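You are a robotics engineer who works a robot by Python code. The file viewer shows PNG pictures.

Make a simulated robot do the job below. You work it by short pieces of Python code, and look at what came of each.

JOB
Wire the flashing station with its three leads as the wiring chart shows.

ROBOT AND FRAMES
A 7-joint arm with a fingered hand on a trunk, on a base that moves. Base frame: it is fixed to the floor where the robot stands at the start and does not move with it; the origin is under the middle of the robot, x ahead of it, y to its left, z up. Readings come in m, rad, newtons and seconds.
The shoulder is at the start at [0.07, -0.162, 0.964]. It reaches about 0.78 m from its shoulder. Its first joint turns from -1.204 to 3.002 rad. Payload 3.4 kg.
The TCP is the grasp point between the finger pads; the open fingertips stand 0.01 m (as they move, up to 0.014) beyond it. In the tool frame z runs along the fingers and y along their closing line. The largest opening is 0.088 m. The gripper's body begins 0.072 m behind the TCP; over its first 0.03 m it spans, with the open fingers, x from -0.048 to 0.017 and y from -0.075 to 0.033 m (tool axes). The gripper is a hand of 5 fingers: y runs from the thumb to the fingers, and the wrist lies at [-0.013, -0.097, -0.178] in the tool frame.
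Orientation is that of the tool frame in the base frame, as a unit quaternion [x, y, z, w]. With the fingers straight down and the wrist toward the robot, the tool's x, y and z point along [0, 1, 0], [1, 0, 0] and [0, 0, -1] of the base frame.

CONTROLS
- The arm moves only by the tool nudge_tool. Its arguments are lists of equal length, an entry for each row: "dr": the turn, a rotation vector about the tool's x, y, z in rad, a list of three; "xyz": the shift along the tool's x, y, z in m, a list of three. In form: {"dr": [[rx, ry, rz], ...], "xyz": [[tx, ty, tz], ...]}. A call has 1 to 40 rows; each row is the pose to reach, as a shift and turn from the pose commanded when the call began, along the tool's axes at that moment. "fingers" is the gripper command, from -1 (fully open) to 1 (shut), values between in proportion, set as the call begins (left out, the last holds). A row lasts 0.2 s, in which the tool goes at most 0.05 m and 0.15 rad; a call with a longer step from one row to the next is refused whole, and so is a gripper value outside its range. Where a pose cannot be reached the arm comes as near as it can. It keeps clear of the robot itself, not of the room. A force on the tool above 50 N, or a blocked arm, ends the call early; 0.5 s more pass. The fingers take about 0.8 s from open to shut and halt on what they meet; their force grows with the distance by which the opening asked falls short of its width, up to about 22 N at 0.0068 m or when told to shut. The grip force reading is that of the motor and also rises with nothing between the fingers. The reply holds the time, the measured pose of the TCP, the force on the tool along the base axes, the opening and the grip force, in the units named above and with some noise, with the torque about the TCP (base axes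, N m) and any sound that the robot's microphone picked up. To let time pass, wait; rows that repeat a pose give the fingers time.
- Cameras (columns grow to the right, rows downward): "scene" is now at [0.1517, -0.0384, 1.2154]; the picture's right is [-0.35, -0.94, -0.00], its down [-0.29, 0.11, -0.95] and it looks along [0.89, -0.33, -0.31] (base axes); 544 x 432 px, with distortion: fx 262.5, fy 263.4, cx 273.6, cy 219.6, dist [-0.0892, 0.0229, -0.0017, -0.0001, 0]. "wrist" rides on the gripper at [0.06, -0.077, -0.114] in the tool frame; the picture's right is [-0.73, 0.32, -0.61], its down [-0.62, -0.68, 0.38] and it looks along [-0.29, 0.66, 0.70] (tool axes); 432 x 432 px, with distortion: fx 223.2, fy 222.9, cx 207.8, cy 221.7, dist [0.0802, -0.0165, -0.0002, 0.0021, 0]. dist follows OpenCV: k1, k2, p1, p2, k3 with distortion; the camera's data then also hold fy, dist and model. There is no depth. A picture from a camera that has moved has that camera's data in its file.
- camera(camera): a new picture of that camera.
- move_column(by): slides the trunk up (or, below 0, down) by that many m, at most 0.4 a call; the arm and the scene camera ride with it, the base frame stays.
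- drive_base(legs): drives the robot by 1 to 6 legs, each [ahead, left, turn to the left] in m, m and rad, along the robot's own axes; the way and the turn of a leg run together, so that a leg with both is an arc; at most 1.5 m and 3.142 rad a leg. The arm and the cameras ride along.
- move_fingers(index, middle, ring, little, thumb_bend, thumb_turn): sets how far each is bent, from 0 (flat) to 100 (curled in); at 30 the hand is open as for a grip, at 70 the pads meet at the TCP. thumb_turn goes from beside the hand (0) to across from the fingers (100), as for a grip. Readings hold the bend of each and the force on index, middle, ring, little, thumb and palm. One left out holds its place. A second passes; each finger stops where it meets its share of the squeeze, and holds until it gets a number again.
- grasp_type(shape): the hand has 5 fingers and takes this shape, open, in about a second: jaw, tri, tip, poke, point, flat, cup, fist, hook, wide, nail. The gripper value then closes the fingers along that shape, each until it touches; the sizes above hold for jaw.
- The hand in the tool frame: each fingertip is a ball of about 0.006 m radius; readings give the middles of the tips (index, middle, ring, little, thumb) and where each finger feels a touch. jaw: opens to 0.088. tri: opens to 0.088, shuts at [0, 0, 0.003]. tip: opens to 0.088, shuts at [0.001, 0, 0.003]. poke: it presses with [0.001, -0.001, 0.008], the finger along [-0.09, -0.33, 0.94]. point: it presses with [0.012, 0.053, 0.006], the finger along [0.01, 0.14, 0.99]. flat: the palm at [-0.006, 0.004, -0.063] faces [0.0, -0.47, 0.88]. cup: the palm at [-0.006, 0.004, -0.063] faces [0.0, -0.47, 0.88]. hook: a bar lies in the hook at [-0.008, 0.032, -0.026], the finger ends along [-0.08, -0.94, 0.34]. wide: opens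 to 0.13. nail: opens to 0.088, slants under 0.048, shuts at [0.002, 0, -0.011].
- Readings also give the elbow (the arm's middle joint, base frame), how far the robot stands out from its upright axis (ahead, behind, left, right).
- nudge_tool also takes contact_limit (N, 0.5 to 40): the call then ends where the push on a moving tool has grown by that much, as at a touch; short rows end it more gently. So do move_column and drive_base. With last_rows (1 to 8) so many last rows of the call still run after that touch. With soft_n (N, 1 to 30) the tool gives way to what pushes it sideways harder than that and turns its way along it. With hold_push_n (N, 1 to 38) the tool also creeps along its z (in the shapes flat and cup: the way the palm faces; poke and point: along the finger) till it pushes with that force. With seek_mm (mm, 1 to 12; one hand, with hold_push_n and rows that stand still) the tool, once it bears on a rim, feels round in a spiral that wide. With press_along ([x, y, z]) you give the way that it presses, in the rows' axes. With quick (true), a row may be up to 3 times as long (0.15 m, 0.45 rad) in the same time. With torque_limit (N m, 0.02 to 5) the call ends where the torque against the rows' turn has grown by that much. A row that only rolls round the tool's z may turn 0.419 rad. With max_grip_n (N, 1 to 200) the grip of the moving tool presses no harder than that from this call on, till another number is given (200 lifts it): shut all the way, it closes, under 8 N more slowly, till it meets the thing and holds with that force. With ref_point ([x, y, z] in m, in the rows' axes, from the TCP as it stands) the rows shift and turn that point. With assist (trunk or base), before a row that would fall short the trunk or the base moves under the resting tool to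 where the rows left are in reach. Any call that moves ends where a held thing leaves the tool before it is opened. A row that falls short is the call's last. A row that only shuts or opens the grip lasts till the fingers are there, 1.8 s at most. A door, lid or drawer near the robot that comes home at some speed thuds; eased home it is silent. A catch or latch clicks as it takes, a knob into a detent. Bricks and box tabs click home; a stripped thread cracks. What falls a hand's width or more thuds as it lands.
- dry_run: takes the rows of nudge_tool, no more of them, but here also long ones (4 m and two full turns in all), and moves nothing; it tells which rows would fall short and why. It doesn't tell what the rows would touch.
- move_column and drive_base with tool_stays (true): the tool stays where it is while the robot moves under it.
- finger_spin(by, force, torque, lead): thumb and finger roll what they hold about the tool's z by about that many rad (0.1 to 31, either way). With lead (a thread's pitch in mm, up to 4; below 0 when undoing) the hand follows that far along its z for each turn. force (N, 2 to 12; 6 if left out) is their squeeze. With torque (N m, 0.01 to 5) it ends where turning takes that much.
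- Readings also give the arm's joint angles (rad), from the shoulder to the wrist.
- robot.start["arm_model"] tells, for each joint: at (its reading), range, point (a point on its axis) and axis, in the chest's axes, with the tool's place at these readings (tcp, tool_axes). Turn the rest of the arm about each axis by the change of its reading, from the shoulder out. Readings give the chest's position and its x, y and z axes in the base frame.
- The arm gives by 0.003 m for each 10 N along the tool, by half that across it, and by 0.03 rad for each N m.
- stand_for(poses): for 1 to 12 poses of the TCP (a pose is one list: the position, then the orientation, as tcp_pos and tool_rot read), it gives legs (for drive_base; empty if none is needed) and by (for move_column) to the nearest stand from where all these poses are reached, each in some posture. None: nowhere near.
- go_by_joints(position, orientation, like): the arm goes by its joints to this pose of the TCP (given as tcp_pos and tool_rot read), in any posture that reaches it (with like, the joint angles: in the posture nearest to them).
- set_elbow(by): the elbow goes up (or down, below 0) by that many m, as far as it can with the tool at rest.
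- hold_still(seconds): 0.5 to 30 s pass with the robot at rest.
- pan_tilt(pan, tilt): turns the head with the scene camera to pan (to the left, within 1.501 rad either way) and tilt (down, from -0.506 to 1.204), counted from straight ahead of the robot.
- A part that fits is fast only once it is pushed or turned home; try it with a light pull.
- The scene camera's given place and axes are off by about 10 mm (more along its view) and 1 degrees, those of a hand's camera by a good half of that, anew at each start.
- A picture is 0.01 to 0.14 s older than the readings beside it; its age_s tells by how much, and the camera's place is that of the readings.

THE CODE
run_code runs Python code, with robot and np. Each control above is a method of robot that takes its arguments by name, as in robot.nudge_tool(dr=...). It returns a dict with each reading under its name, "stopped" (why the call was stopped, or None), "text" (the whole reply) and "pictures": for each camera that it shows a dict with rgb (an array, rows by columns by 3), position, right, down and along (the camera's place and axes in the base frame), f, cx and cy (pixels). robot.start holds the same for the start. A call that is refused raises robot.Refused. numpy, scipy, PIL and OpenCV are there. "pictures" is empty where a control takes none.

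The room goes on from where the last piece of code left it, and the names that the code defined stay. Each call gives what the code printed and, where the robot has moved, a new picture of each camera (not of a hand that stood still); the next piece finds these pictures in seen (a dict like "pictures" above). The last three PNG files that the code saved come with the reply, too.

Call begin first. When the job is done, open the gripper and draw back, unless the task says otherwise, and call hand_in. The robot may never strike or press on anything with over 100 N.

Request:
begin()

```text
The code runs in /workdir/runs/start0.
time_s: 0.0
tcp_pos: [0.4526, 0.052, 1.0693]
tool_rot: [0.707, 0.707, 0.001, 0.0]
contact_force: [-0.6, 0.4, 0.3]
ft_torque: [-0.04, 0.01, 0.01]
opening: 0.0876
grip_force: 0.1
shape: jaw
bend: [30.0, 30.0, 30.0, 30.0, 30.0, 97.0]
finger forces: [0.0, 0.1, 0.1, 0.1, 0.0, 0.1]
fingertips: [[0.0055, 0.0489, 0.0014], [-0.0095, 0.0506, 0.0029], [-0.0231, 0.0496, -0.0005], [-0.0366, 0.0475, -0.0157], [0.0001, -0.05, 0.0016]]
joint angles: [2.527, 0.208, -1.817, 1.538, -1.257, 1.41, -1.876]
elbow: [0.2501, -0.1967, 1.2104]
trunk travel left (down, up): [-0.45, 0.49]
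robot x, y, heading: [-0.0011, -0.0007, 0.001]
stands out: [0.517, 0.261, 0.261, 0.263]
chest position: [-0.0001, -0.0005, 0.9643]
chest axes: [[1.0, 0.0, -0.0006], [0.0, 1.0, 0.0009], [0.0006, -0.0009, 1.0]]
head pan, tilt: [-0.354, 0.319]
at 0 s; pictures: scene, wrist
```

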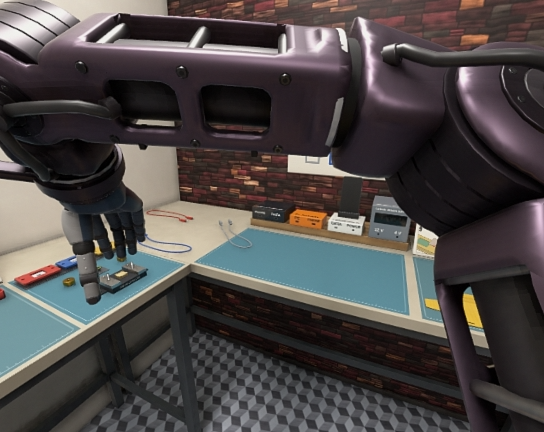

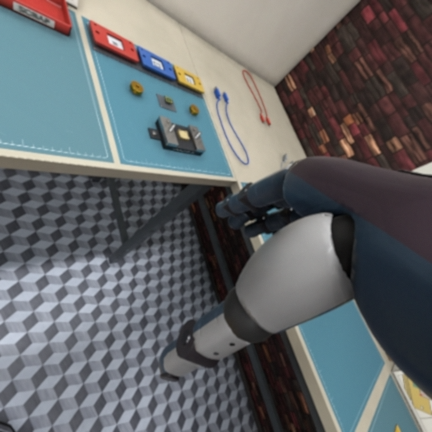

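```python
import json
s=robot.start
for k,v in s.items():
    if k!='pictures': print(k, v)
for c,p in s['pictures'].items():
    print(c,{k:(v if k!='rgb' else v.shape) for k,v in p.items()})
print([m for m in dir(robot) if not m.startswith('_')])
import os; print(os.getcwd(), os.listdir('.'))
```

```text
stopped None
text time_s: 0.0
tcp_pos: [0.4526, 0.052, 1.0693]
tool_rot: [0.707, 0.707, 0.001, 0.0]
contact_force: [-0.6, 0.4, 0.3]
ft_torque: [-0.04, 0.01, 0.01]
opening: 0.0876
grip_force: 0.1
shape: jaw
bend: [30.0, 30.0, 30.0, 30.0, 30.0, 97.0]
finger forces: [0.0, 0.1, 0.1, 0.1, 0.0, 0.1]
fingertips: [[0.0055, 0.0489, 0.0014], [-0.0095, 0.0506, 0.0029], [-0.0231, 0.0496, -0.0005], [-0.0366, 0.0475, -0.0157], [0.0001, -0.05, 0.0016]]
joint angles: [2.527, 0.208, -1.817, 1.538, -1.257, 1.41, -1.876]
elbow: [0.2501, -0.1967, 1.2104]
trunk travel left (down, up): [-0.45, 0.49]
robot x, y, heading: [-0.0011, -0.0007, 0.001]
stands out: [0.517, 0.261, 0.261, 0.263]
chest position: [-0.0001, -0.0005, 0.9643]
chest axes: [[1.0, 0.0, -0.0006], [0.0, 1.0, 0.0009], [0.0006, -0.0009, 1.0]]
head pan, tilt: [-0.354, 0.319]
time_s 0.0
tcp_pos [0.4526, 0.052, 1.0693]
tool_rot [0.707, 0.707, 0.001, 0.0]
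contact_force [-0.6, 0.4, 0.3]
ft_torque [-0.04, 0.01, 0.01]
opening 0.0876
grip_force 0.1
shape jaw
bend [30.0, 30.0, 30.0, 30.0, 30.0, 97.0]
finger forces [0.0, 0.1, 0.1, 0.1, 0.0, 0.1]
fingertips [[0.0055, 0.0489, 0.0014], [-0.0095, 0.0506, 0.0029], [-0.0231, 0.0496, -0.0005], [-0.0366, 0.0475, -0.0157], [0.0001, -0.05, 0.0016]]
joint angles [2.527, 0.208, -1.817, 1.538, -1.257, 1.41, -1.876]
elbow [0.2501, -0.1967, 1.2104]
trunk travel left (down, up) [-0.45, 0.49]
robot x, y, heading [-0.0011, -0.0007, 0.001]
stands out [0.517, 0.261, 0.261, 0.263]
chest position [-0.0001, -0.0005, 0.9643]
chest axes [[1.0, 0.0, -0.0006], [0.0, 1.0, 0.0009], [0.0006, -0.0009, 1.0]]
head pan, tilt [-0.354, 0.319]
arm_model {'at': [2.52706, 0.20822, -1.81636, 1.53746, -1.25734, 1.40988, -1.87553], 'range': [[-1.15192, 2.96706], [-0.40143, 2.56563], [-2.56563, 2.56563], [0.03491, 2.51327], [-2.86234, 2.86234], [-1.41372, 1.41372], [-3.00197, 3.00197]], 'point': [[0.0694, -0.0943, 0.0001], [0.0694, -0.1608, 0.0002], [0.1217, -0.1799, 0.0743], [0.2525, -0.1974, 0.248], [0.2961, -0.1255, 0.2749], [0.3552, 0.0417, 0.2837], [0.3883, 0.0416, 0.2398]], 'axis': [[0.0, -1.0, 0.0009], [0.8174, -0.0005, -0.5761], [0.5637, -0.206, 0.7999], [-0.7639, 0.2383, 0.5997], [0.3328, 0.9417, 0.0497], [-0.7615, 0.2994, -0.5749], [0.6024, -0.0006, -0.7982]], 'slides': [False, False, False, False, False, False, False], 'tcp': [0.4522, 0.0541, 0.1059], 'tool_axes': [[-0.0001, 1.0, -0.0009], [1.0, 0.0001, 0.0007], [0.0007, -0.0009, -1.0]]}
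scene {'position': array([ 0.1517, -0.0384,  1.2154]), 'right': array([-3.469e-01, -9.379e-01, -6.000e-04]), 'down': array([-0.2943,  0.1095, -0.9494]), 'along': array([ 0.8905, -0.3291, -0.314 ]), 'f': 262.5, 'cx': 273.6, 'cy': 219.6, 'fy': 263.4, 'dist': array([-0.0892,  0.0229, -0.0017, -0.0001,  0.    ]), 'model': 'radial', 'age_s': 0.02, 'rgb': (432, 544, 3)}
wrist {'position': array([0.3746, 0.1096, 1.183 ]), 'right': array([ 0.3231, -0.7257,  0.6075]), 'down': array([-0.6808, -0.624 , -0.3834]), 'along': array([ 0.6574, -0.2896, -0.6957]), 'f': 223.2, 'cx': 207.8, 'cy': 221.7, 'fy': 222.9, 'dist': array([ 0.0802, -0.0165, -0.0002,  0.0021,  0.    ]), 'model': 'radial', 'age_s': 0.018, 'rgb': (432, 432, 3)}
['Refused', 'start']
/workdir/runs/start0 ['now.json', '.link', '.new', '.mark', '.shown', 'printed.txt', 'pics']
at 0 s; pictures: none, as the robot has not moved
```

```python
import numpy as np, cv2, time
from PIL import Image
from scipy.spatial.transform import Rotation as Rot
np.set_printoptions(precision=4, suppress=True, linewidth=160)
last = robot.start
def save(p, name, scale=2, crop=None):
    im = p['rgb'] if isinstance(p,dict) else p
    im = np.asarray(im).astype(np.uint8)
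    if crop is not None:
        x0,y0,x1,y1 = crop
        im = im[max(y0,0):y1, max(x0,0):x1]
    im = cv2.resize(im, None, fx=scale, fy=scale, interpolation=cv2.INTER_CUBIC)
    Image.fromarray(im).save(name+'.png')
def cam(c):
    r = robot.camera(camera=c)
    return r['pictures'][c]
def K(p):
    return np.array([[p['f'],0,p['cx']],[0,p.get('fy',p['f']),p['cy']],[0,0,1.]])
def Rc(p):
    return np.stack([p['right'],p['down'],p['along']],1)
def ray(p,u,v):
    xy = cv2.undistortPointsIter(np.array([[[u,v]]],float),K(p),np.array(p['dist'],float),None,None,(cv2.TERM_CRITERIA_COUNT|cv2.TERM_CRITERIA_EPS,50,1e-9))[0,0]
    d = Rc(p)@np.array([xy[0],xy[1],1.]); return np.array(p['position']), d/np.linalg.norm(d)
def onz(p,u,v,z):
    o,d = ray(p,u,v); return o+d*(z-o[2])/d[2]
def proj(p,X):
    X=np.atleast_2d(np.array(X,float))
    Xc=(X-p['position'])@Rc(p)
    uv,_=cv2.projectPoints(Xc,np.zeros(3),np.zeros(3),K(p),np.array(p['dist'],float))
    return uv[:,0,:].squeeze()
def tri(obs):
    A=np.zeros((3,3));b=np.zeros(3)
    for p,u,v in obs:
        o,d=ray(p,u,v); M=np.eye(3)-np.outer(d,d); A+=M; b+=M@o
    X=np.linalg.solve(A,b)
    return X,[np.round(proj(p,X)-[u,v],1) for p,u,v in obs]
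ims=[]
for pan,tilt in [(0.9,0.45),(0.1,0.5),(-1.2,0.45)]:
    r=robot.pan_tilt(pan=pan,tilt=tilt)
    p=cam('scene'); ims.append(p)
    save(p,f'look{len(ims)}',1.5)
print(r['text'])
```

```text
time_s: 5.2
tcp_pos: [0.4526, 0.0523, 1.0691]
tool_rot: [0.707, 0.707, 0.001, -0.001]
contact_force: [1.0, 0.2, 0.4]
ft_torque: [0.01, 0.0, 0.01]
opening: 0.0876
grip_force: 0.1
shape: jaw
bend: [30.0, 30.0, 30.0, 30.0, 30.0, 97.0]
finger forces: [0.0, 0.0, 0.1, 0.0, 0.0, 0.0]
fingertips: [[0.0055, 0.0489, 0.0014], [-0.0095, 0.0506, 0.0029], [-0.0231, 0.0496, -0.0005], [-0.0366, 0.0475, -0.0157], [0.0001, -0.05, 0.0016]]
joint angles: [2.525, 0.208, -1.817, 1.538, -1.257, 1.408, -1.874]
elbow: [0.2501, -0.1967, 1.2104]
trunk travel left (down, up): [-0.45, 0.49]
robot x, y, heading: [-0.0011, -0.0007, 0.001]
stands out: [0.517, 0.261, 0.261, 0.263]
chest position: [-0.0002, -0.0006, 0.9643]
chest axes: [[1.0, 0.0, -0.0005], [0.0, 1.0, 0.0009], [0.0005, -0.0009, 1.0]]
head pan, tilt: [-1.201, 0.45]
at 5 s; pictures: scene, wrist, look1.png, look2.png, look3.png
```

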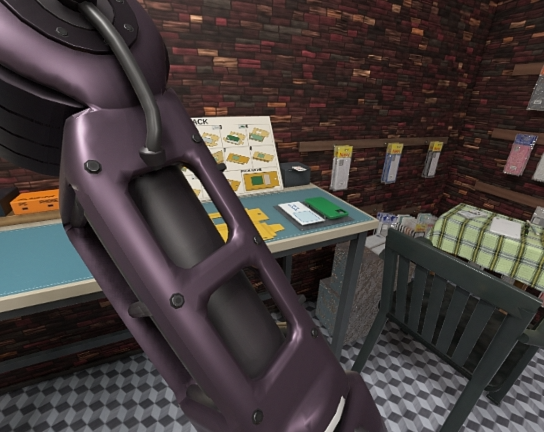

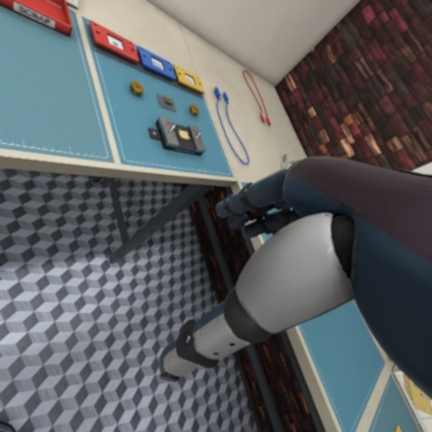

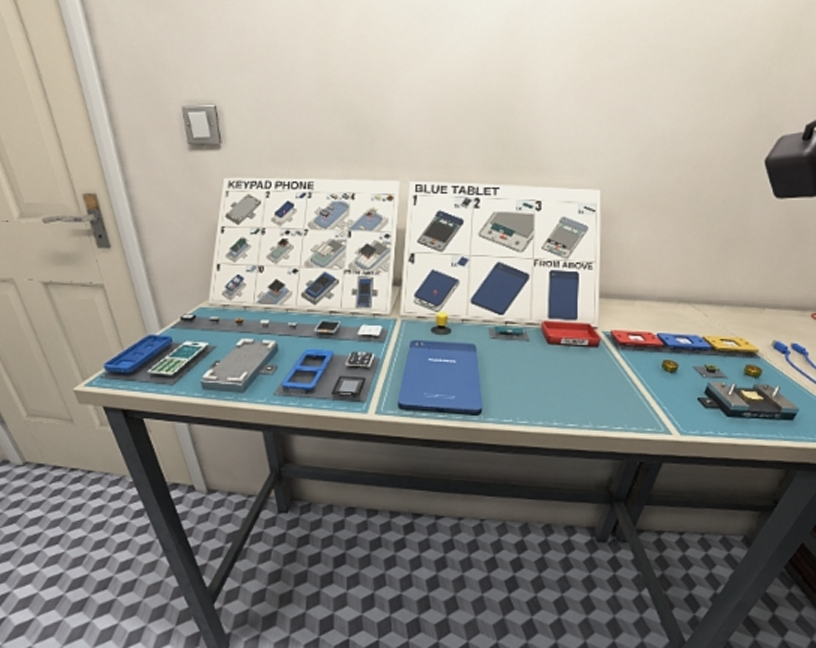

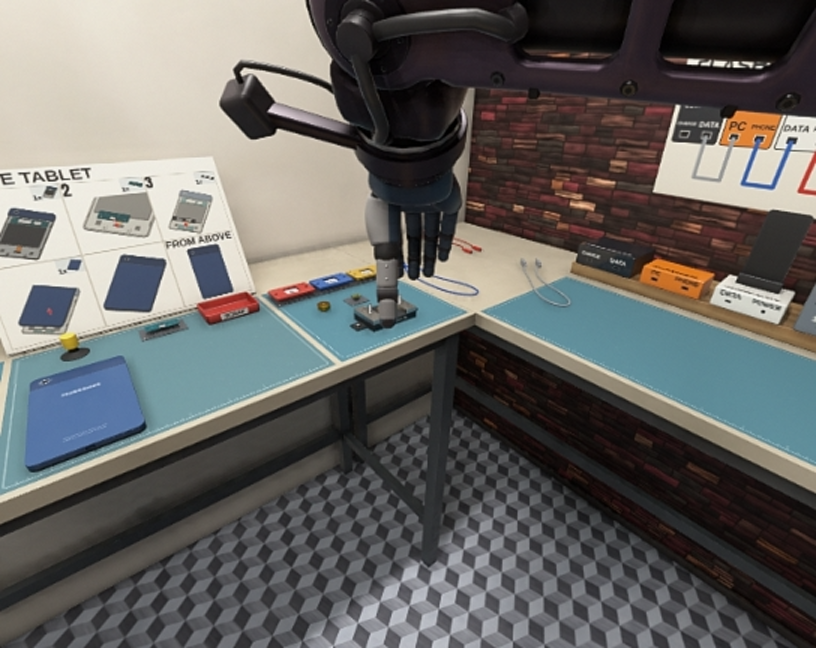

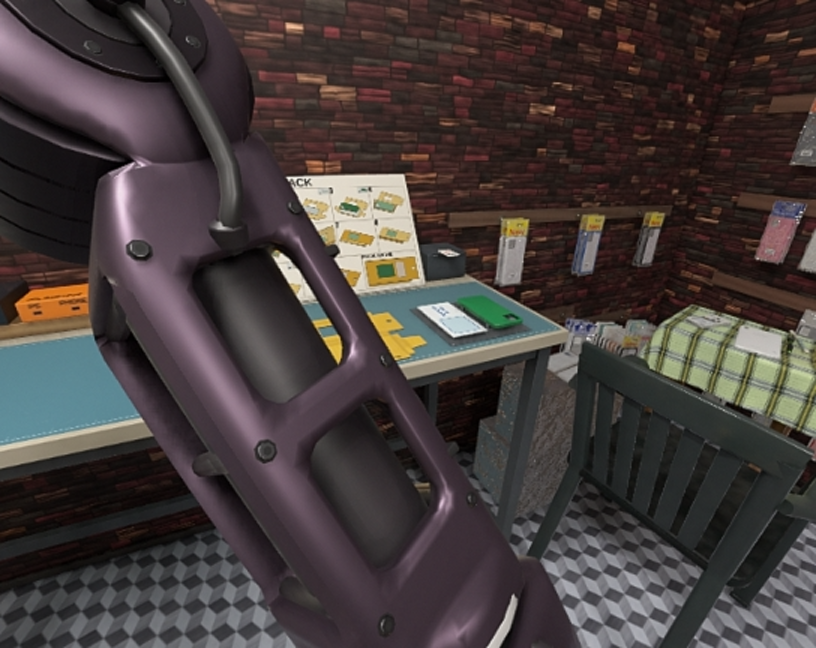

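```python
p0=robot.start['pictures']['scene']; w0=robot.start['pictures']['wrist']
print(tri([(p0,191,264),(w0,237,181)]))
print(tri([(p0,68,283),(w0,137,88),(ims[1],324/1.5,307/1.5),(ims[0],670/1.5,366/1.5)]))
r=robot.set_elbow(by=-0.3)
print(r['text'])
r=robot.pan_tilt(pan=-0.4,tilt=0.35)
```

```text
(array([ 0.8522, -0.0473,  0.8652]), [array([ 0. , -0.2]), array([-0.2,  0. ])])
(array([0.8217, 0.2472, 0.8697]), [array([2.5, 2.4]), array([0.1, 2.3]), array([-1.1,  0.2]), array([ 0.2, -4.4])])
time_s: 5.7
tcp_pos: [0.4526, 0.0523, 1.0691]
tool_rot: [0.707, 0.707, 0.001, -0.001]
contact_force: [-0.5, 0.0, 0.8]
ft_torque: [0.0, 0.01, 0.02]
opening: 0.0876
grip_force: 0.0
shape: jaw
bend: [30.0, 30.0, 30.0, 30.0, 30.0, 97.0]
finger forces: [0.0, 0.0, 0.1, 0.0, 0.1, 0.1]
fingertips: [[0.0055, 0.0489, 0.0014], [-0.0095, 0.0506, 0.0029], [-0.0231, 0.0496, -0.0005], [-0.0366, 0.0475, -0.0157], [0.0001, -0.05, 0.0016]]
joint angles: [2.525, 0.208, -1.817, 1.538, -1.257, 1.408, -1.874]
elbow: [0.2501, -0.1967, 1.2104]
out of reach, approached as far as the arm can: row 1
trunk travel left (down, up): [-0.45, 0.49]
robot x, y, heading: [-0.0011, -0.0007, 0.001]
stands out: [0.517, 0.261, 0.261, 0.263]
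chest position: [-0.0002, -0.0006, 0.9643]
chest axes: [[1.0, 0.0, -0.0005], [0.0, 1.0, 0.0009], [0.0005, -0.0009, 1.0]]
head pan, tilt: [-1.201, 0.45]
at 7 s; pictures: scene, wrist
```

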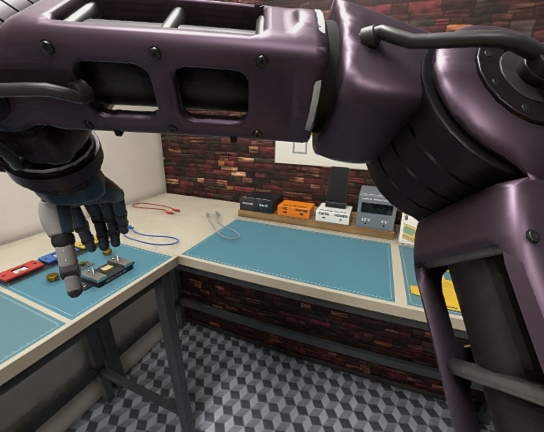

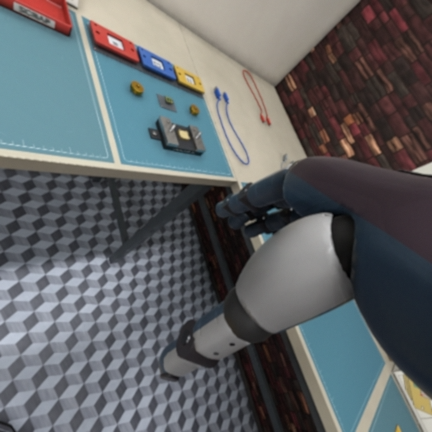

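```python
ZT=0.865
p=seen['scene']
for n,(u,v) in dict(corner=(178,256),edgeR=(465,334),edgeL=(0,370),wallcorner=(166,193),boxL=(239,216),boxR=(393,239),grey=(213,216),greyloop=(237,238),red=(172,211),redloop=(133,204),blueloop=(178,240)).items():
    print(n,onz(p,u,v,ZT))
r=robot.move_column(by=0.3,tool_stays=True)
print(r['text'])
r=robot.pan_tilt(pan=-0.4,tilt=0.55)
```

```text
corner [ 0.8551 -0.0466  0.865 ]
edgeR [ 0.3363 -0.4961  0.865 ]
edgeL [0.5627 0.2445 0.865 ]
wallcorner [ 1.6403 -0.0349  0.865 ]
boxL [ 1.1184 -0.2999  0.865 ]
boxR [ 0.7044 -0.6978  0.865 ]
grey [ 1.1593 -0.2031  0.865 ]
greyloop [ 0.9121 -0.2348  0.865 ]
red [ 1.2939 -0.0509  0.865 ]
redloop [1.4815 0.1195 0.865 ]
blueloop [ 0.9694 -0.0544  0.865 ]
time_s: 12.2
tcp_pos: [0.4533, 0.0516, 1.0686]
tool_rot: [0.707, 0.707, 0.001, -0.001]
contact_force: [0.6, 0.6, 0.2]
ft_torque: [0.0, -0.07, -0.03]
opening: 0.0876
grip_force: 0.2
shape: jaw
bend: [30.0, 30.0, 30.0, 30.0, 30.0, 97.0]
finger forces: [0.0, 0.0, 0.0, 0.0, 0.1, 0.0]
fingertips: [[0.0055, 0.0489, 0.0014], [-0.0095, 0.0506, 0.0029], [-0.0231, 0.0496, -0.0005], [-0.0366, 0.0475, -0.0157], [0.0001, -0.05, 0.0016]]
joint angles: [2.108, 0.093, -2.194, 2.035, -1.991, 1.072, -1.056]
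elbow: [0.3453, -0.1669, 1.4064]
trunk travel left (down, up): [-0.75, 0.19]
robot x, y, heading: [-0.0011, -0.0007, 0.001]
stands out: [0.518, 0.261, 0.261, 0.261]
chest position: [0.001, -0.0012, 1.2628]
chest axes: [[1.0, 0.0, -0.0008], [0.0, 1.0, 0.0007], [0.0008, -0.0007, 1.0]]
head pan, tilt: [-0.398, 0.349]
at 13 s; pictures: scene, wrist
```

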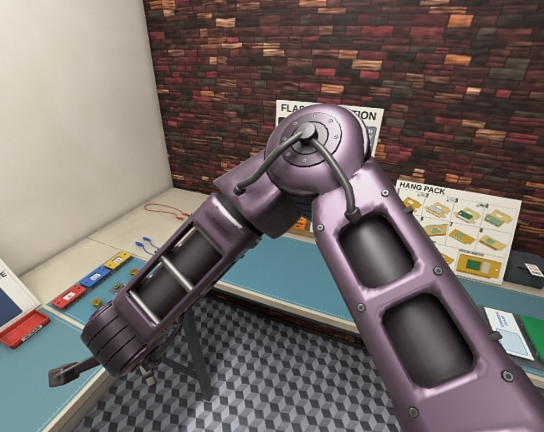

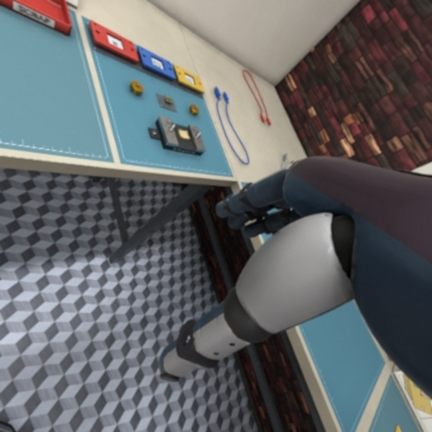

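```python
AM=robot.start['arm_model']
Q0=np.array(AM['at']); AX=np.array(AM['axis']); AX/=np.linalg.norm(AX,axis=1)[:,None]; PT=np.array(AM['point']); RNG=np.array(AM['range'])
TCP0=np.array(AM['tcp']); TA0=np.array(AM['tool_axes']).T
def fk(q,full=False):
    R=np.eye(3);t=np.zeros(3);pts=[];axs=[]
    for i in range(7):
        pts.append(R@PT[i]+t); axs.append(R@AX[i])
        Ri=Rot.from_rotvec(AX[i]*(q[i]-Q0[i])).as_matrix()
        t=R@(PT[i]-Ri@PT[i])+t; R=R@Ri
    if full: return R@TCP0+t,R@TA0,np.array(pts),np.array(axs)
    return R@TCP0+t,R@TA0
def ik(P,R,q,iters=80):
    q=np.array(q,float)
    for i in range(iters):
        p,Rq,pts,axs=fk(q,True)
        e=np.r_[P-p,0.3*Rot.from_matrix(R@Rq.T).as_rotvec()]
        if np.linalg.norm(e)<1e-4: return q,True
        J=np.vstack([np.cross(axs,p-pts).T,0.3*axs.T])
        dq=J.T@np.linalg.solve(J@J.T+1e-4*np.eye(6),e)
        # handle limits
        lock=((q<=RNG[:,0]+1e-6)&(dq<0))|((q>=RNG[:,1]-1e-6)&(dq>0))
        if lock.any():
            J[:,lock]=0; dq=J.T@np.linalg.solve(J@J.T+1e-4*np.eye(6),e)
        m=np.abs(dq).max()
        if m>0.4: dq*=0.4/m
        q=np.clip(q+dq,RNG[:,0],RNG[:,1])
    return q,False
def st():
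    global last
    last=robot.hold_still(seconds=0.5); return last
def chest(r):
    return np.array(r['chest position']),np.array(r['chest axes']).T
r=st()
cp,cR=chest(r)
pp,RR,pts,_=fk(np.array(r['joint angles']),True)
print(cp+cR@pp,r['tcp_pos'],Rot.from_matrix(cR@RR).as_quat(),cp+pts@cR.T, r['elbow'])
rs=np.random.RandomState(0)
def sols(P,R,n=40):
    out=[]
    for k in range(n):
        q,ok=ik(P,R,RNG[:,0]+rs.rand(7)*(RNG[:,1]-RNG[:,0]))
        if ok:
            marg=np.minimum(q-RNG[:,0],RNG[:,1]-q).min()
            out.append((q,marg,fk(q,True)[2][3]))
    return out
Rdown=np.array([[0,1,0],[1,0,0],[0,0,-1.]]).T
for P in [(0.45,0.05,-0.2),(0.45,-0.2,-0.3)]:
    print(P)
    for q,m,e in sorted(sols(np.array(P),Rdown),key=lambda s:s[2][2]): print(np.round(q,2),round(m,2),np.round(e,2))
```

```text
[0.4533 0.0527 1.0695] [0.4544, 0.0519, 1.068] [ 0.707   0.7073  0.0002 -0.0006] [[ 0.0705 -0.0956  1.2627]
 [ 0.0705 -0.1621  1.2627]
 [ 0.1497 -0.1708  1.31  ]
 [ 0.3449 -0.168   1.4075]
 [ 0.3666 -0.0961  1.3611]
 [ 0.3565  0.0399  1.2474]
 [ 0.3896  0.0399  1.2035]] [0.3463, -0.1706, 1.4077]
(0.45, 0.05, -0.2)
[ 1.8   0.25 -1.89  2.05  1.01 -1.41  1.91] 0.0 [ 0.37 -0.21  0.06]
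[ 1.82  0.24 -1.92  2.05  1.02 -1.39  1.93] 0.03 [ 0.37 -0.21  0.07]
[ 1.84  0.24 -1.93  2.05 -2.12  1.37 -1.2 ] 0.04 [ 0.37 -0.21  0.07]
[ 1.84  0.24 -1.93  2.05  1.03 -1.37  1.94] 0.04 [ 0.37 -0.21  0.07]
[ 1.85  0.23 -1.94  2.05 -2.11  1.36 -1.2 ] 0.05 [ 0.37 -0.21  0.07]
[ 1.86  0.23 -1.95  2.05 -2.11  1.35 -1.19] 0.06 [ 0.37 -0.21  0.08]
[ 1.86  0.23 -1.96  2.05 -2.1   1.35 -1.19] 0.07 [ 0.37 -0.2   0.08]
[ 1.94  0.19 -2.04  2.05  1.07 -1.26  2.  ] 0.15 [ 0.36 -0.19  0.1 ]
[ 1.97  0.18 -2.07  2.05  1.08 -1.23  2.02] 0.19 [ 0.36 -0.19  0.11]
[ 2.01  0.16 -2.11  2.05 -2.05  1.19 -1.1 ] 0.23 [ 0.36 -0.19  0.12]
[ 2.03  0.15 -2.13  2.05  1.1  -1.16  2.06] 0.25 [ 0.35 -0.18  0.12]
(0.45, -0.2, -0.3)
[ 0.4   0.9  -0.59  2.2   0.53 -1.41  0.85] 0.0 [ 0.17 -0.39 -0.18]
[ 0.42  0.92 -0.62  2.2  -2.61  1.41 -2.28] 0.01 [ 0.17 -0.4  -0.17]
[ 0.42  0.92 -0.62  2.2   0.53 -1.4   0.87] 0.01 [ 0.17 -0.4  -0.17]
[ 0.49  0.97 -0.72  2.2   0.55 -1.37  0.93] 0.05 [ 0.18 -0.4  -0.16]
[ 0.8   1.09 -1.13  2.2   0.57 -1.24  1.13] 0.17 [ 0.2  -0.42 -0.11]
[ 0.85  1.1  -1.19  2.2   0.58 -1.23  1.16] 0.19 [ 0.2  -0.42 -0.1 ]
[ 1.36  1.12 -1.81  2.2   0.57 -1.08  1.4 ] 0.32 [ 0.22 -0.43 -0.04]
[ 1.74  1.02 -2.29  2.2  -2.61  0.96 -1.5 ] 0.25 [ 0.25 -0.41  0.01]
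[ 1.91  0.91 -2.53  2.2  -2.67  0.88 -1.32] 0.04 [ 0.27 -0.4   0.05]
[-1.15  2.31  0.48  2.2   0.43 -0.83  1.95] 0.0 [ 0.28 -0.38  0.07]
[-1.15  2.31  0.48  2.2   0.43 -0.83  1.95] 0.0 [ 0.28 -0.38  0.07]
[-1.15  2.31  0.48  2.2   0.43 -0.83  1.95] 0.0 [ 0.28 -0.38  0.07]
[-1.15  2.31  0.48  2.2   0.43 -0.83  1.95] 0.0 [ 0.28 -0.38  0.07]
[-1.03  2.57  0.22  2.2   0.24 -0.73  2.37] 0.0 [ 0.31 -0.32  0.11]
at 14 s; pictures: scene, wrist
```

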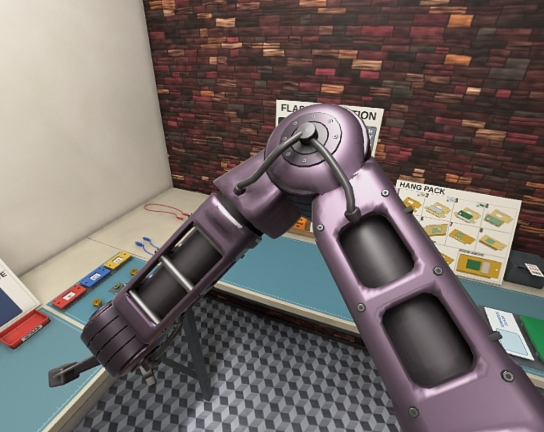

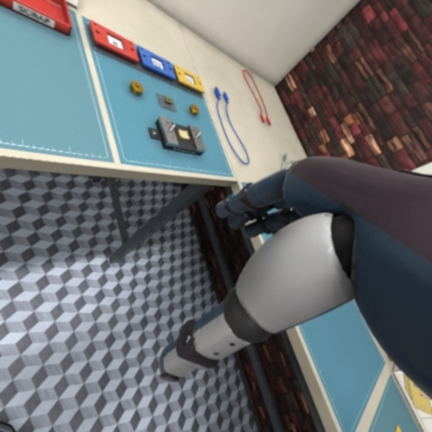

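```python
def pose(r=None):
    r=r or last
    return np.array(r['tcp_pos']),Rot.from_quat(r['tool_rot']).as_matrix()
def brief(r):
    keys=['time_s','tcp_pos','tool_rot','contact_force','ft_torque','opening','grip_force','finger forces','joint angles','stopped']
    print(' | '.join(f"{k}: {r.get(k)}" for k in keys))
    known=('time_s','tcp_pos','tool_rot','contact_force','ft_torque','opening','grip_force','shape','bend','finger forces','fingertips','joint angles','elbow','trunk travel','robot x','stands out','chest','head pan')
    for l in r['text'].split('\n'):
        if not l.startswith(known): print('   >>',l)
def rows_to(P,R,P0,R0,step=0.03,astep=0.1):
    d=R0.T@(np.array(P)-P0); rv=Rot.from_matrix(R0.T@R).as_rotvec()
    n=int(max(1,np.ceil(np.linalg.norm(d)/step),np.ceil(np.linalg.norm(rv)/astep)))
    return [list(map(float,rv*(i+1)/n)) for i in range(n)],[list(map(float,d*(i+1)/n)) for i in range(n)]
def goto(P,R=None,step=0.03,astep=0.1,quiet=False,**kw):
    global last
    P0,R0=pose()
    if R is None: R=R0
    dr,xyz=rows_to(P,R,P0,R0,step,astep)
    assert len(dr)<=40,len(dr)
    last=robot.nudge_tool(dr=dr,xyz=xyz,**kw)
    if not quiet: brief(last)
    return last
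def gbj(P,R,like=None):
    global last
    kw={} if like is None else dict(like=[float(x) for x in like])
    last=robot.go_by_joints(position=[float(x) for x in P],orientation=[float(x) for x in Rot.from_matrix(R).as_quat()],**kw)
    brief(last); return last
gbj([0.43,-0.25,1.0],Rdown,like=[0.85,1.1,-1.19,2.2,-2.55,1.23,-1.98])
print(last['elbow'])
```

```text
time_s: 17.1 | tcp_pos: [0.4307, -0.2486, 0.9986] | tool_rot: [0.708, 0.706, 0.0, -0.003] | contact_force: [-0.3, 0.7, -0.6] | ft_torque: [-0.02, 0.01, 0.01] | opening: 0.0876 | grip_force: 0.0 | finger forces: [0.1, 0.1, 0.0, 0.0, 0.0, 0.1] | joint angles: [0.88, 1.312, -1.133, 2.281, -2.409, 1.148, -2.056] | stopped: None
[0.1605, -0.4526, 1.2036]
at 17 s; pictures: scene, wrist
```

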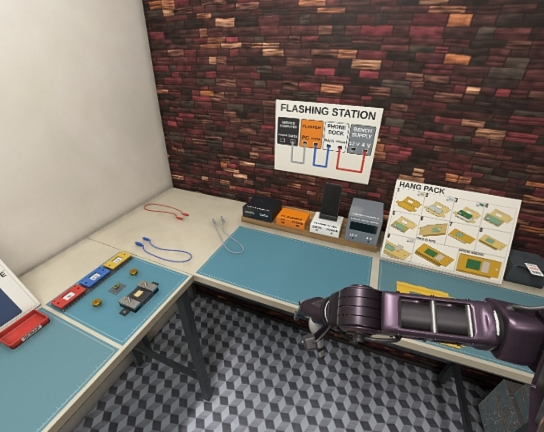

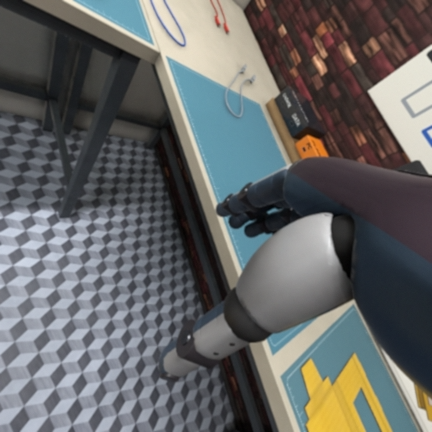

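```python
pA=seen['scene']; wA=seen['wrist']
save(pA,'a',6,(265,90,395,195)); save(pA,'b',6,(235,175,395,255)); save(pA,'c',6,(120,190,260,275))
```

```text
at 17 s; pictures: a.png, b.png, c.png
```

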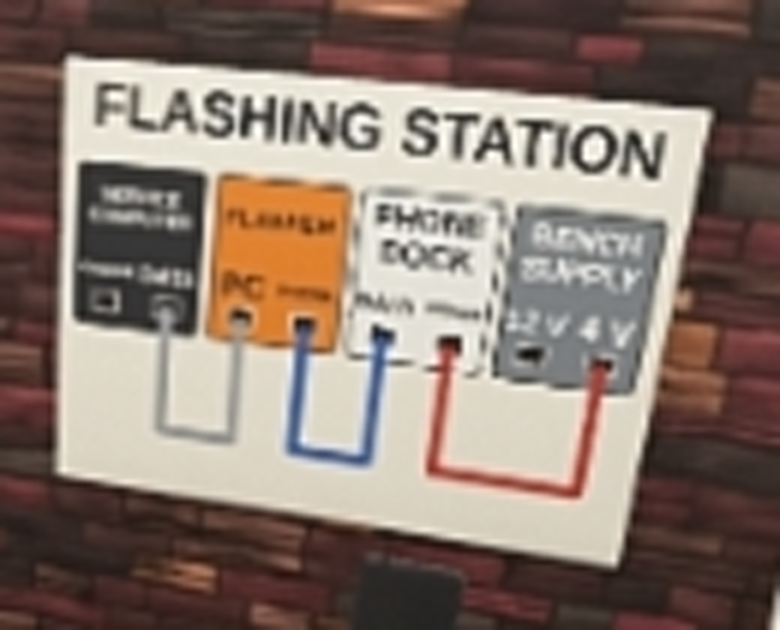

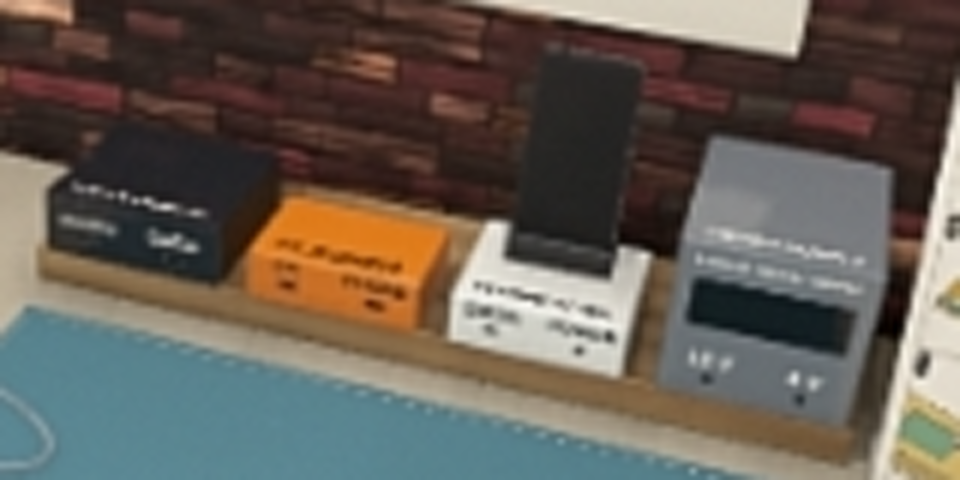

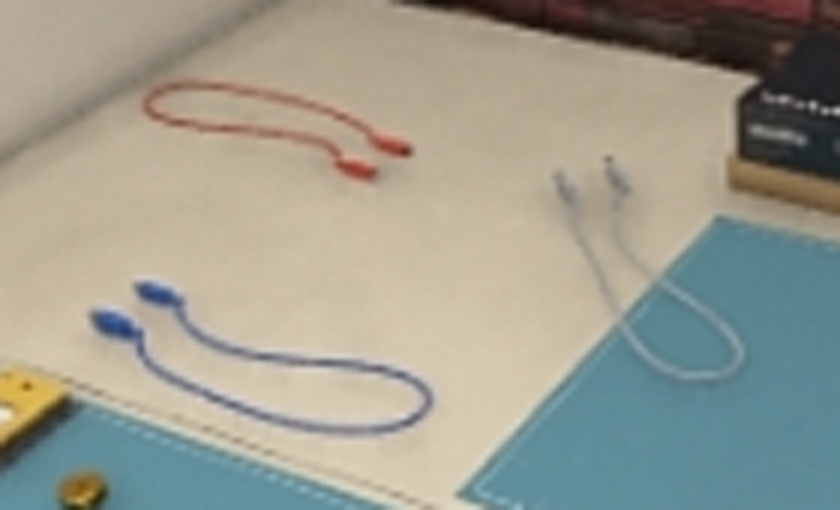

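```python
a=onz(pA,192.5,277,ZT); b=onz(pA,450,352,ZT); print(a,b)
print(tri([(pA,192.5,277),(wA,159,56),(p0,191,264),(w0,237,181)]))
print('mat corner',tri([(pA,120+460/6,190+495/6),(wA,167,57)]))
print('mat corner far',tri([(pA,120+718/6,190+217/6),(wA,260,104)]))
ang=np.radians(-49.1)
def setB(a):
    global RB,ANG
    ANG=a; RB=Rot.from_euler('z',a).as_matrix()
setB(ang)
toB=lambda v:np.asarray(v)@RB
toW=lambda v:np.asarray(v)@RB.T
for n,(u,v) in dict(corner=(192.5,277),matfl=(196.5,272.5),matbl=(239.6,226),matbr=(372,256),matfr=(369,290),boardL=(241.5,221.5),boardR=(377,251.5),red1=(185.5,214.5),red2=(179.5,218),redloop=(144,207),grey1=(214.5,221.5),grey2=(223,220),greyloop=(238,253),blue1=(146,239),blue2=(139,244),blueloop=(192,256),wall=(172,187),edgeL=(16,430)).items():
    print(n,toB(onz(pA,u,v,ZT)))
```

```text
[ 0.8492 -0.0397  0.865 ] [ 0.3054 -0.6024  0.865 ]
(array([ 0.8526, -0.0454,  0.8622]), [array([ 1.7, -0.5]), array([ 0.7, -3. ]), array([-0.5,  0.8]), array([-1.4,  0.1])])
mat corner (array([ 0.8721, -0.0561,  0.8591]), [array([-0.2,  0.2]), array([ 0.4, -0. ])])
mat corner far (array([ 1.0973, -0.2822,  0.8621]), [array([ 0.4, -0.2]), array([-0.6, -0.3])])
corner [0.586  0.6158 0.865 ]
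matfl [0.6097 0.6182 0.865 ]
matbl [0.9268 0.6436 0.865 ]
matbr [0.9688 0.0861 0.865 ]
matfr [0.7883 0.0677 0.865 ]
boardL [0.9621 0.656  0.865 ]
boardR [1.005  0.0727 0.865 ]
red1 [0.8974 0.9296 0.865 ]
red2 [0.8601 0.9327 0.865 ]
redloop [0.8602 1.1754 0.865 ]
grey1 [0.9081 0.766  0.865 ]
grey2 [0.9358 0.7389 0.865 ]
greyloop [0.765  0.5476 0.865 ]
blue1 [0.6695 0.9401 0.865 ]
blue2 [0.6317 0.9381 0.865 ]
blueloop [0.6722 0.6927 0.865 ]
wall [1.1041 1.2233 0.865 ]
edgeL [0.0656 0.6421 0.865 ]
at 17 s; pictures: none, as the robot has not moved
```

```python
setB(np.radians(-45))
for n,(u,v) in dict(corner=(192.5,277),matfl=(196.5,272.5),matbl=(239.6,226),matbr=(372,256),matfr=(369,290),boardL=(241.5,221.5),boardR=(377,251.5),red1=(185.5,214.5),red2=(179.5,218),redloop=(144,207),grey1=(214.5,221.5),grey2=(223,220),greyloop=(238,253),blue1=(146,239),blue2=(139,244),blueloop=(192,256),wall=(172,187),edgeL=(16,430)).items():
    print(n,toB(onz(pA,u,v,0.861)))
goto([0.43,-0.25,1.06],Rdown)
tgt=toW([0.28,0.22,0])
print(tgt)
last=robot.drive_base(legs=[[0,0,-np.pi/4],[0.28,0.22,0]])
brief(last); print(last['robot x, y, heading'],last['stands out'])
last=robot.pan_tilt(pan=0.25,tilt=0.65)
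```

```text
corner [0.6317 0.5756 0.861 ]
matfl [0.6556 0.5763 0.861 ]
matbl [0.9758 0.5789 0.861 ]
matbr [0.9778 0.0163 0.861 ]
matfr [0.7954 0.0108 0.861 ]
boardL [1.0122 0.5888 0.861 ]
boardR [1.0133 0.0002 0.861 ]
red1 [0.9668 0.8682 0.861 ]
red2 [0.9297 0.8739 0.861 ]
redloop [0.9472 1.1176 0.861 ]
grey1 [0.9658 0.7031 0.861 ]
grey2 [0.9917 0.6739 0.861 ]
greyloop [0.8065 0.4942 0.861 ]
blue1 [0.7388 0.895  0.861 ]
blue2 [0.7008 0.8958 0.861 ]
blueloop [0.7237 0.6465 0.861 ]
wall [1.1955 1.1481 0.861 ]
edgeL [0.1112 0.6393 0.861 ]
time_s: 18.2 | tcp_pos: [0.4279, -0.251, 1.0623] | tool_rot: [0.706, 0.709, -0.001, 0.003] | contact_force: [0.3, 0.3, 0.4] | ft_torque: [0.0, -0.02, 0.03] | opening: 0.0876 | grip_force: 0.1 | finger forces: [0.0, 0.0, 0.1, 0.0, 0.0, 0.1] | joint angles: [1.011, 1.346, -1.037, 2.332, -2.208, 1.272, -2.135] | stopped: None
   >> joints allow a turn about the tool's z of: [0.175, -0.524]
[ 0.3536 -0.0424  0.    ]
time_s: 23.0 | tcp_pos: [0.485, -0.5228, 1.0622] | tool_rot: [0.922, 0.387, -0.001, 0.002] | contact_force: [-0.1, 0.8, 0.3] | ft_torque: [0.01, 0.02, 0.0] | opening: 0.0876 | grip_force: 0.1 | finger forces: [0.0, 0.1, 0.0, 0.0, 0.1, 0.0] | joint angles: [1.011, 1.346, -1.038, 2.332, -2.208, 1.272, -2.135] | stopped: None
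[0.3575, -0.041, -0.786] [0.493, 0.261, 0.261, 0.528]
at 24 s; pictures: scene, wrist
```

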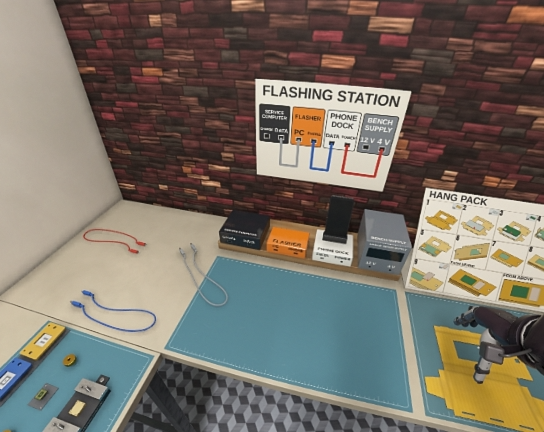

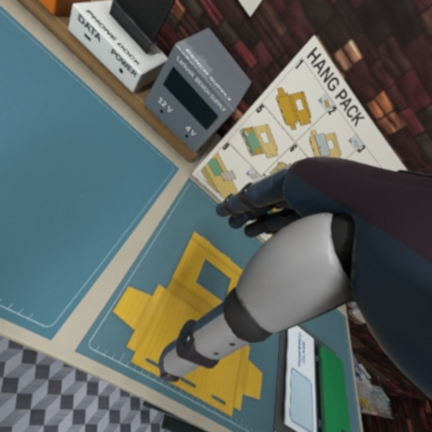

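```python
pB=seen['scene']; wB=seen['wrist']
save(pB,'a',5,(210,185,415,290)); save(wB,'b',4,(40,0,260,170)); save(pB,'c',6,(250,75,415,195))
```

```text
at 24 s; pictures: a.png, b.png, c.png
```

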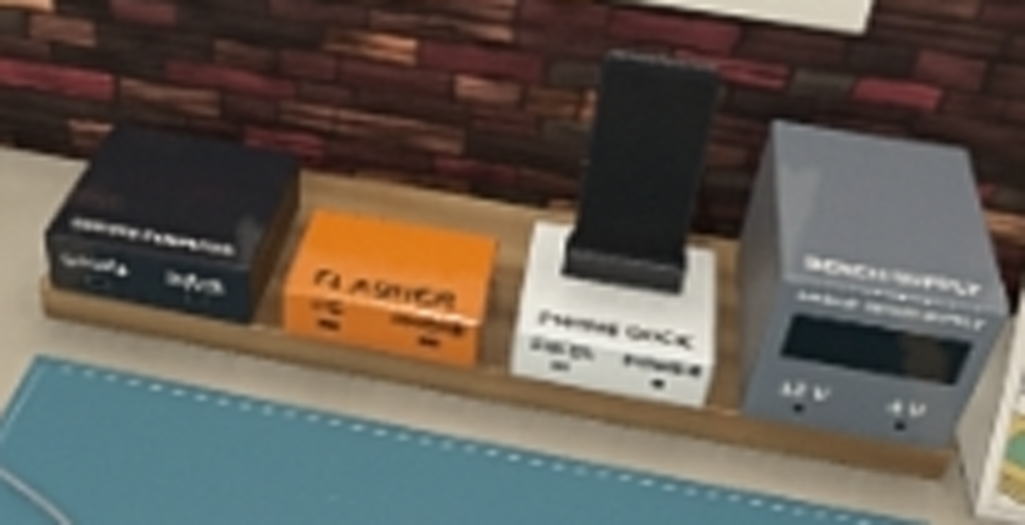

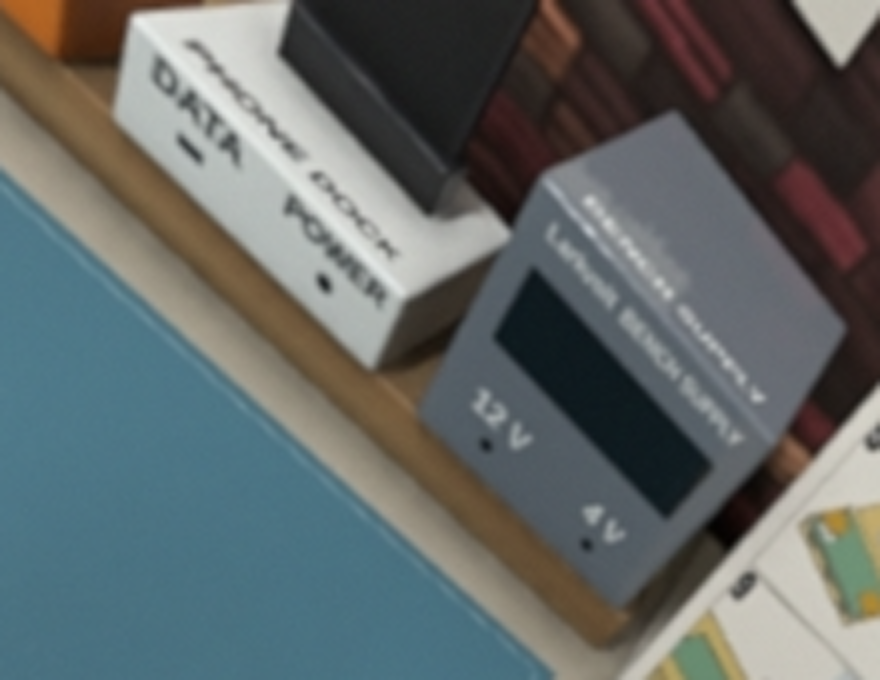

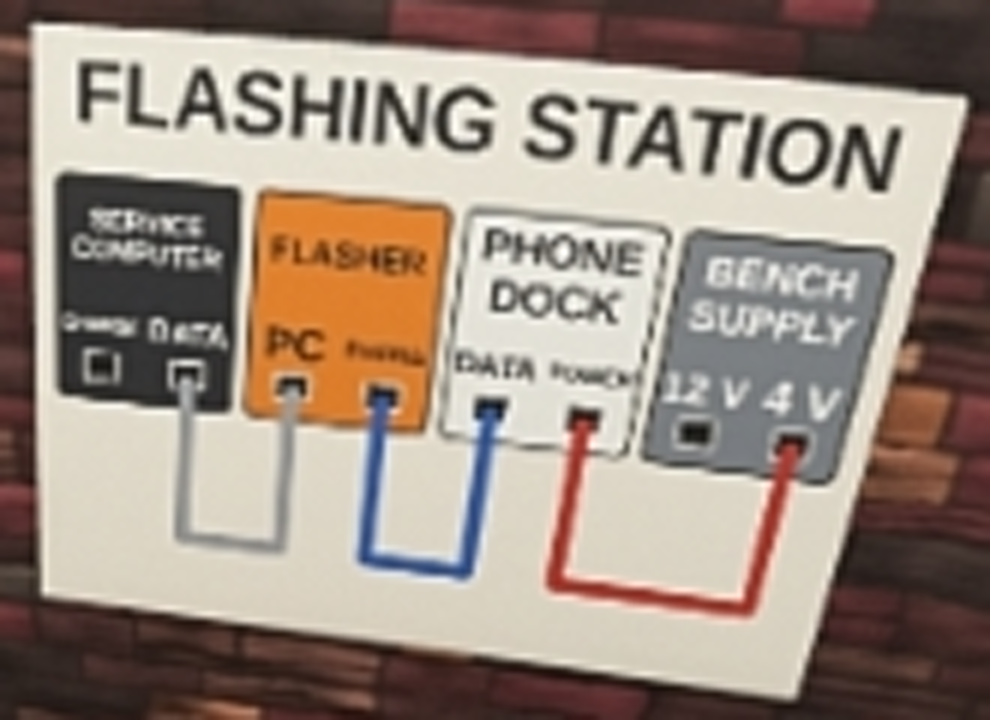

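```python
def Z(x,y,x0,y0,s): return (x0+(x+.5)/s-.5, y0+(y+.5)/s-.5)
for n,a,b in [('dockdata',(560,366),(190,150)),('dockpow',(657,383),(324,284)),('12',(798,408),(486,444)),('4',(900,426),(587,545)),('supTL',(775,285),(545,180)),('supTR',(1003,315),(775,440)),('dockTR',(712,360),(408,295))]:
    X,e=tri([(pB,*Z(*a,210,185,5)),(wB,*Z(*b,40,0,4))]); print(n,toB(X),e)
def onX(p,u,v,X):
    o,d=ray(p,u,v); o=toB(o); d=toB(d); return o+d*(X-o[0])/d[0]
for n,a in [('charge',(98,283)),('data',(190,298)),('pc',(329,325)),('phone',(429,342))]:
    print(n,onX(pB,*Z(*a,210,185,5),1.025))
print('phone top',onX(pB,*Z(660,60,210,185,5),1.09))
def RBt(xdir,zdir):
    z=np.array(zdir,float);z/=np.linalg.norm(z);x=np.array(xdir,float);x-=z*(x@z);x/=np.linalg.norm(x)
    return RB@np.stack([x,np.cross(z,x),z],1)
def solsW(P,R,n=30,r=None):
    cp,cR=chest(r or last)
    return sols(cR.T@(np.array(P)-cp),cR.T@R,n)
def show(P,R,n=30):
    S=sorted(solsW(P,R,n),key=lambda s:-s[1])
    for q,m,e in S[:8]: print('  ',np.round(q,2),round(m,2),np.round(e,2))
    return S
print('y to wall'); S=show(toW([0.9,0.1,0.9]),RBt([0,1,0],[0,0,-1]))
print('x to wall'); S=show(toW([0.98,0.1,0.9]),RBt([1,0,0],[0,0,-1]))
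print('x to wall'); S=show(toW([0.98,0.3,0.9]),RBt([1,0,0],[0,0,-1]))
print(toB(last['chest position']))
```

```text
dockdata [1.0081 0.2437 0.9138] [array([ 0.5, -0.9]), array([-1.7,  0.8])]
dockpow [1.0099 0.185  0.9126] [array([ 0.7, -1.1]), array([-2.1,  0.9])]
12 [1.0078 0.1018 0.9148] [array([ 1. , -1.3]), array([-2.6,  0.9])]
4 [1.006  0.0429 0.9161] [array([ 1.4, -1.4]), array([-2.9,  0.7])]
supTL [1.005  0.1322 1.0093] [array([ 2.1, -2. ]), array([-5.3,  1. ])]
supTR [0.9965 0.0154 1.0173] [array([ 2.3, -1.2]), array([-4.2, -0.1])]
dockTR [1.0131 0.1563 0.9357] [array([ 0.8, -1.1]), array([-2.3,  0.8])]
charge [1.025  0.5519 0.8951]
data [1.025  0.487  0.8963]
pc [1.025  0.393  0.8941]
phone [1.025  0.3277 0.8945]
phone top [1.09   0.215  1.0818]
y to wall
   [ 1.16  0.55 -1.53  1.32  0.69 -0.92  1.07] 0.49 [ 0.33 -0.3  -0.11]
   [ 1.16  0.55 -1.53  1.32 -2.45  0.92 -2.08] 0.41 [ 0.33 -0.3  -0.11]
   [ 0.75  0.37 -0.72  1.32  0.37 -1.17  0.59] 0.24 [ 0.29 -0.25 -0.2 ]
   [ 0.63  0.18 -0.37  1.32  0.17 -1.24  0.32] 0.17 [ 0.27 -0.21 -0.23]
   [ 1.61  0.38 -2.4   1.32 -2.25  0.55 -1.54] 0.17 [ 0.36 -0.26 -0.01]
   [ 1.61  0.37 -2.4   1.32 -2.25  0.54 -1.53] 0.16 [ 0.36 -0.26 -0.01]
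   [ 0.59  0.02 -0.13  1.32  0.01 -1.26  0.12] 0.16 [ 0.26 -0.16 -0.24]
   [ 0.62 -0.27  0.32  1.32 -0.27 -1.21 -0.24] 0.13 [ 0.26 -0.09 -0.23]
x to wall
x to wall
[0.2839 0.2218 1.2621]
at 24 s; pictures: none, as the robot has not moved
```

```python
Ry=RBt([0,1,0],[0,0,-1])
goto(toW([0.80,0.10,1.03]),Ry)
last=robot.grasp_type(shape='tip'); print(last['fingertips'],last['bend'],last['opening'])
last=robot.nudge_tool(dr=[[0,0,0]]*2,xyz=[[0,0,0]]*2,fingers=0.6); print(last['fingertips'],last['bend'],last['opening'])
save(cam('wrist'),'a',2)
last=robot.grasp_type(shape='nail'); print(last['fingertips'],last['bend'],last['opening'])
last=robot.nudge_tool(dr=[[0,0,0]]*2,xyz=[[0,0,0]]*2,fingers=0.6); print(last['fingertips'],last['bend'],last['opening'])
save(cam('wrist'),'b',2)
```

```text
time_s: 26.3 | tcp_pos: [0.6352, -0.4939, 1.0284] | tool_rot: [0.923, 0.385, -0.001, 0.001] | contact_force: [-0.8, 0.1, -0.1] | ft_torque: [0.01, 0.04, 0.0] | opening: 0.0876 | grip_force: 0.1 | finger forces: [0.0, 0.1, 0.1, 0.1, 0.0, 0.0] | joint angles: [1.452, 0.822, -1.625, 2.025, -2.335, 1.283, -1.815] | stopped: None
   >> joints allow a turn about the tool's z of: [1.745, -0.698]
[[0.0004, 0.048, 0.0017], [-0.0078, -0.003, -0.035], [-0.0201, -0.006, -0.0434], [-0.0315, -0.0072, -0.047], [0.0001, -0.05, 0.0016]] [31.0, 90.0, 93.0, 93.0, 33.0, 97.0] 0.086
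[[0.0011, 0.0144, 0.0041], [-0.0068, -0.0027, -0.0389], [-0.0209, -0.0061, -0.0473], [-0.032, -0.0072, -0.0516], [-0.0003, -0.0151, 0.0028]] [62.0, 93.0, 95.0, 96.0, 63.0, 100.0] 0.0153
[[0.0004, 0.0489, 0.0027], [-0.0068, -0.0027, -0.0389], [-0.0209, -0.0061, -0.0473], [-0.0314, -0.0069, -0.0507], [-0.0001, -0.0496, 0.0015]] [30.0, 93.0, 95.0, 96.0, 34.0, 98.0] 0.0835
[[0.0024, 0.0142, -0.0116], [-0.0075, -0.0029, -0.0398], [-0.0201, -0.0062, -0.046], [-0.0322, -0.0071, -0.0518], [0.0015, -0.0149, -0.0102]] [72.0, 93.0, 95.0, 96.0, 50.0, 100.0] 0.0165
at 32 s; pictures: scene, wrist, a.png, b.png
```

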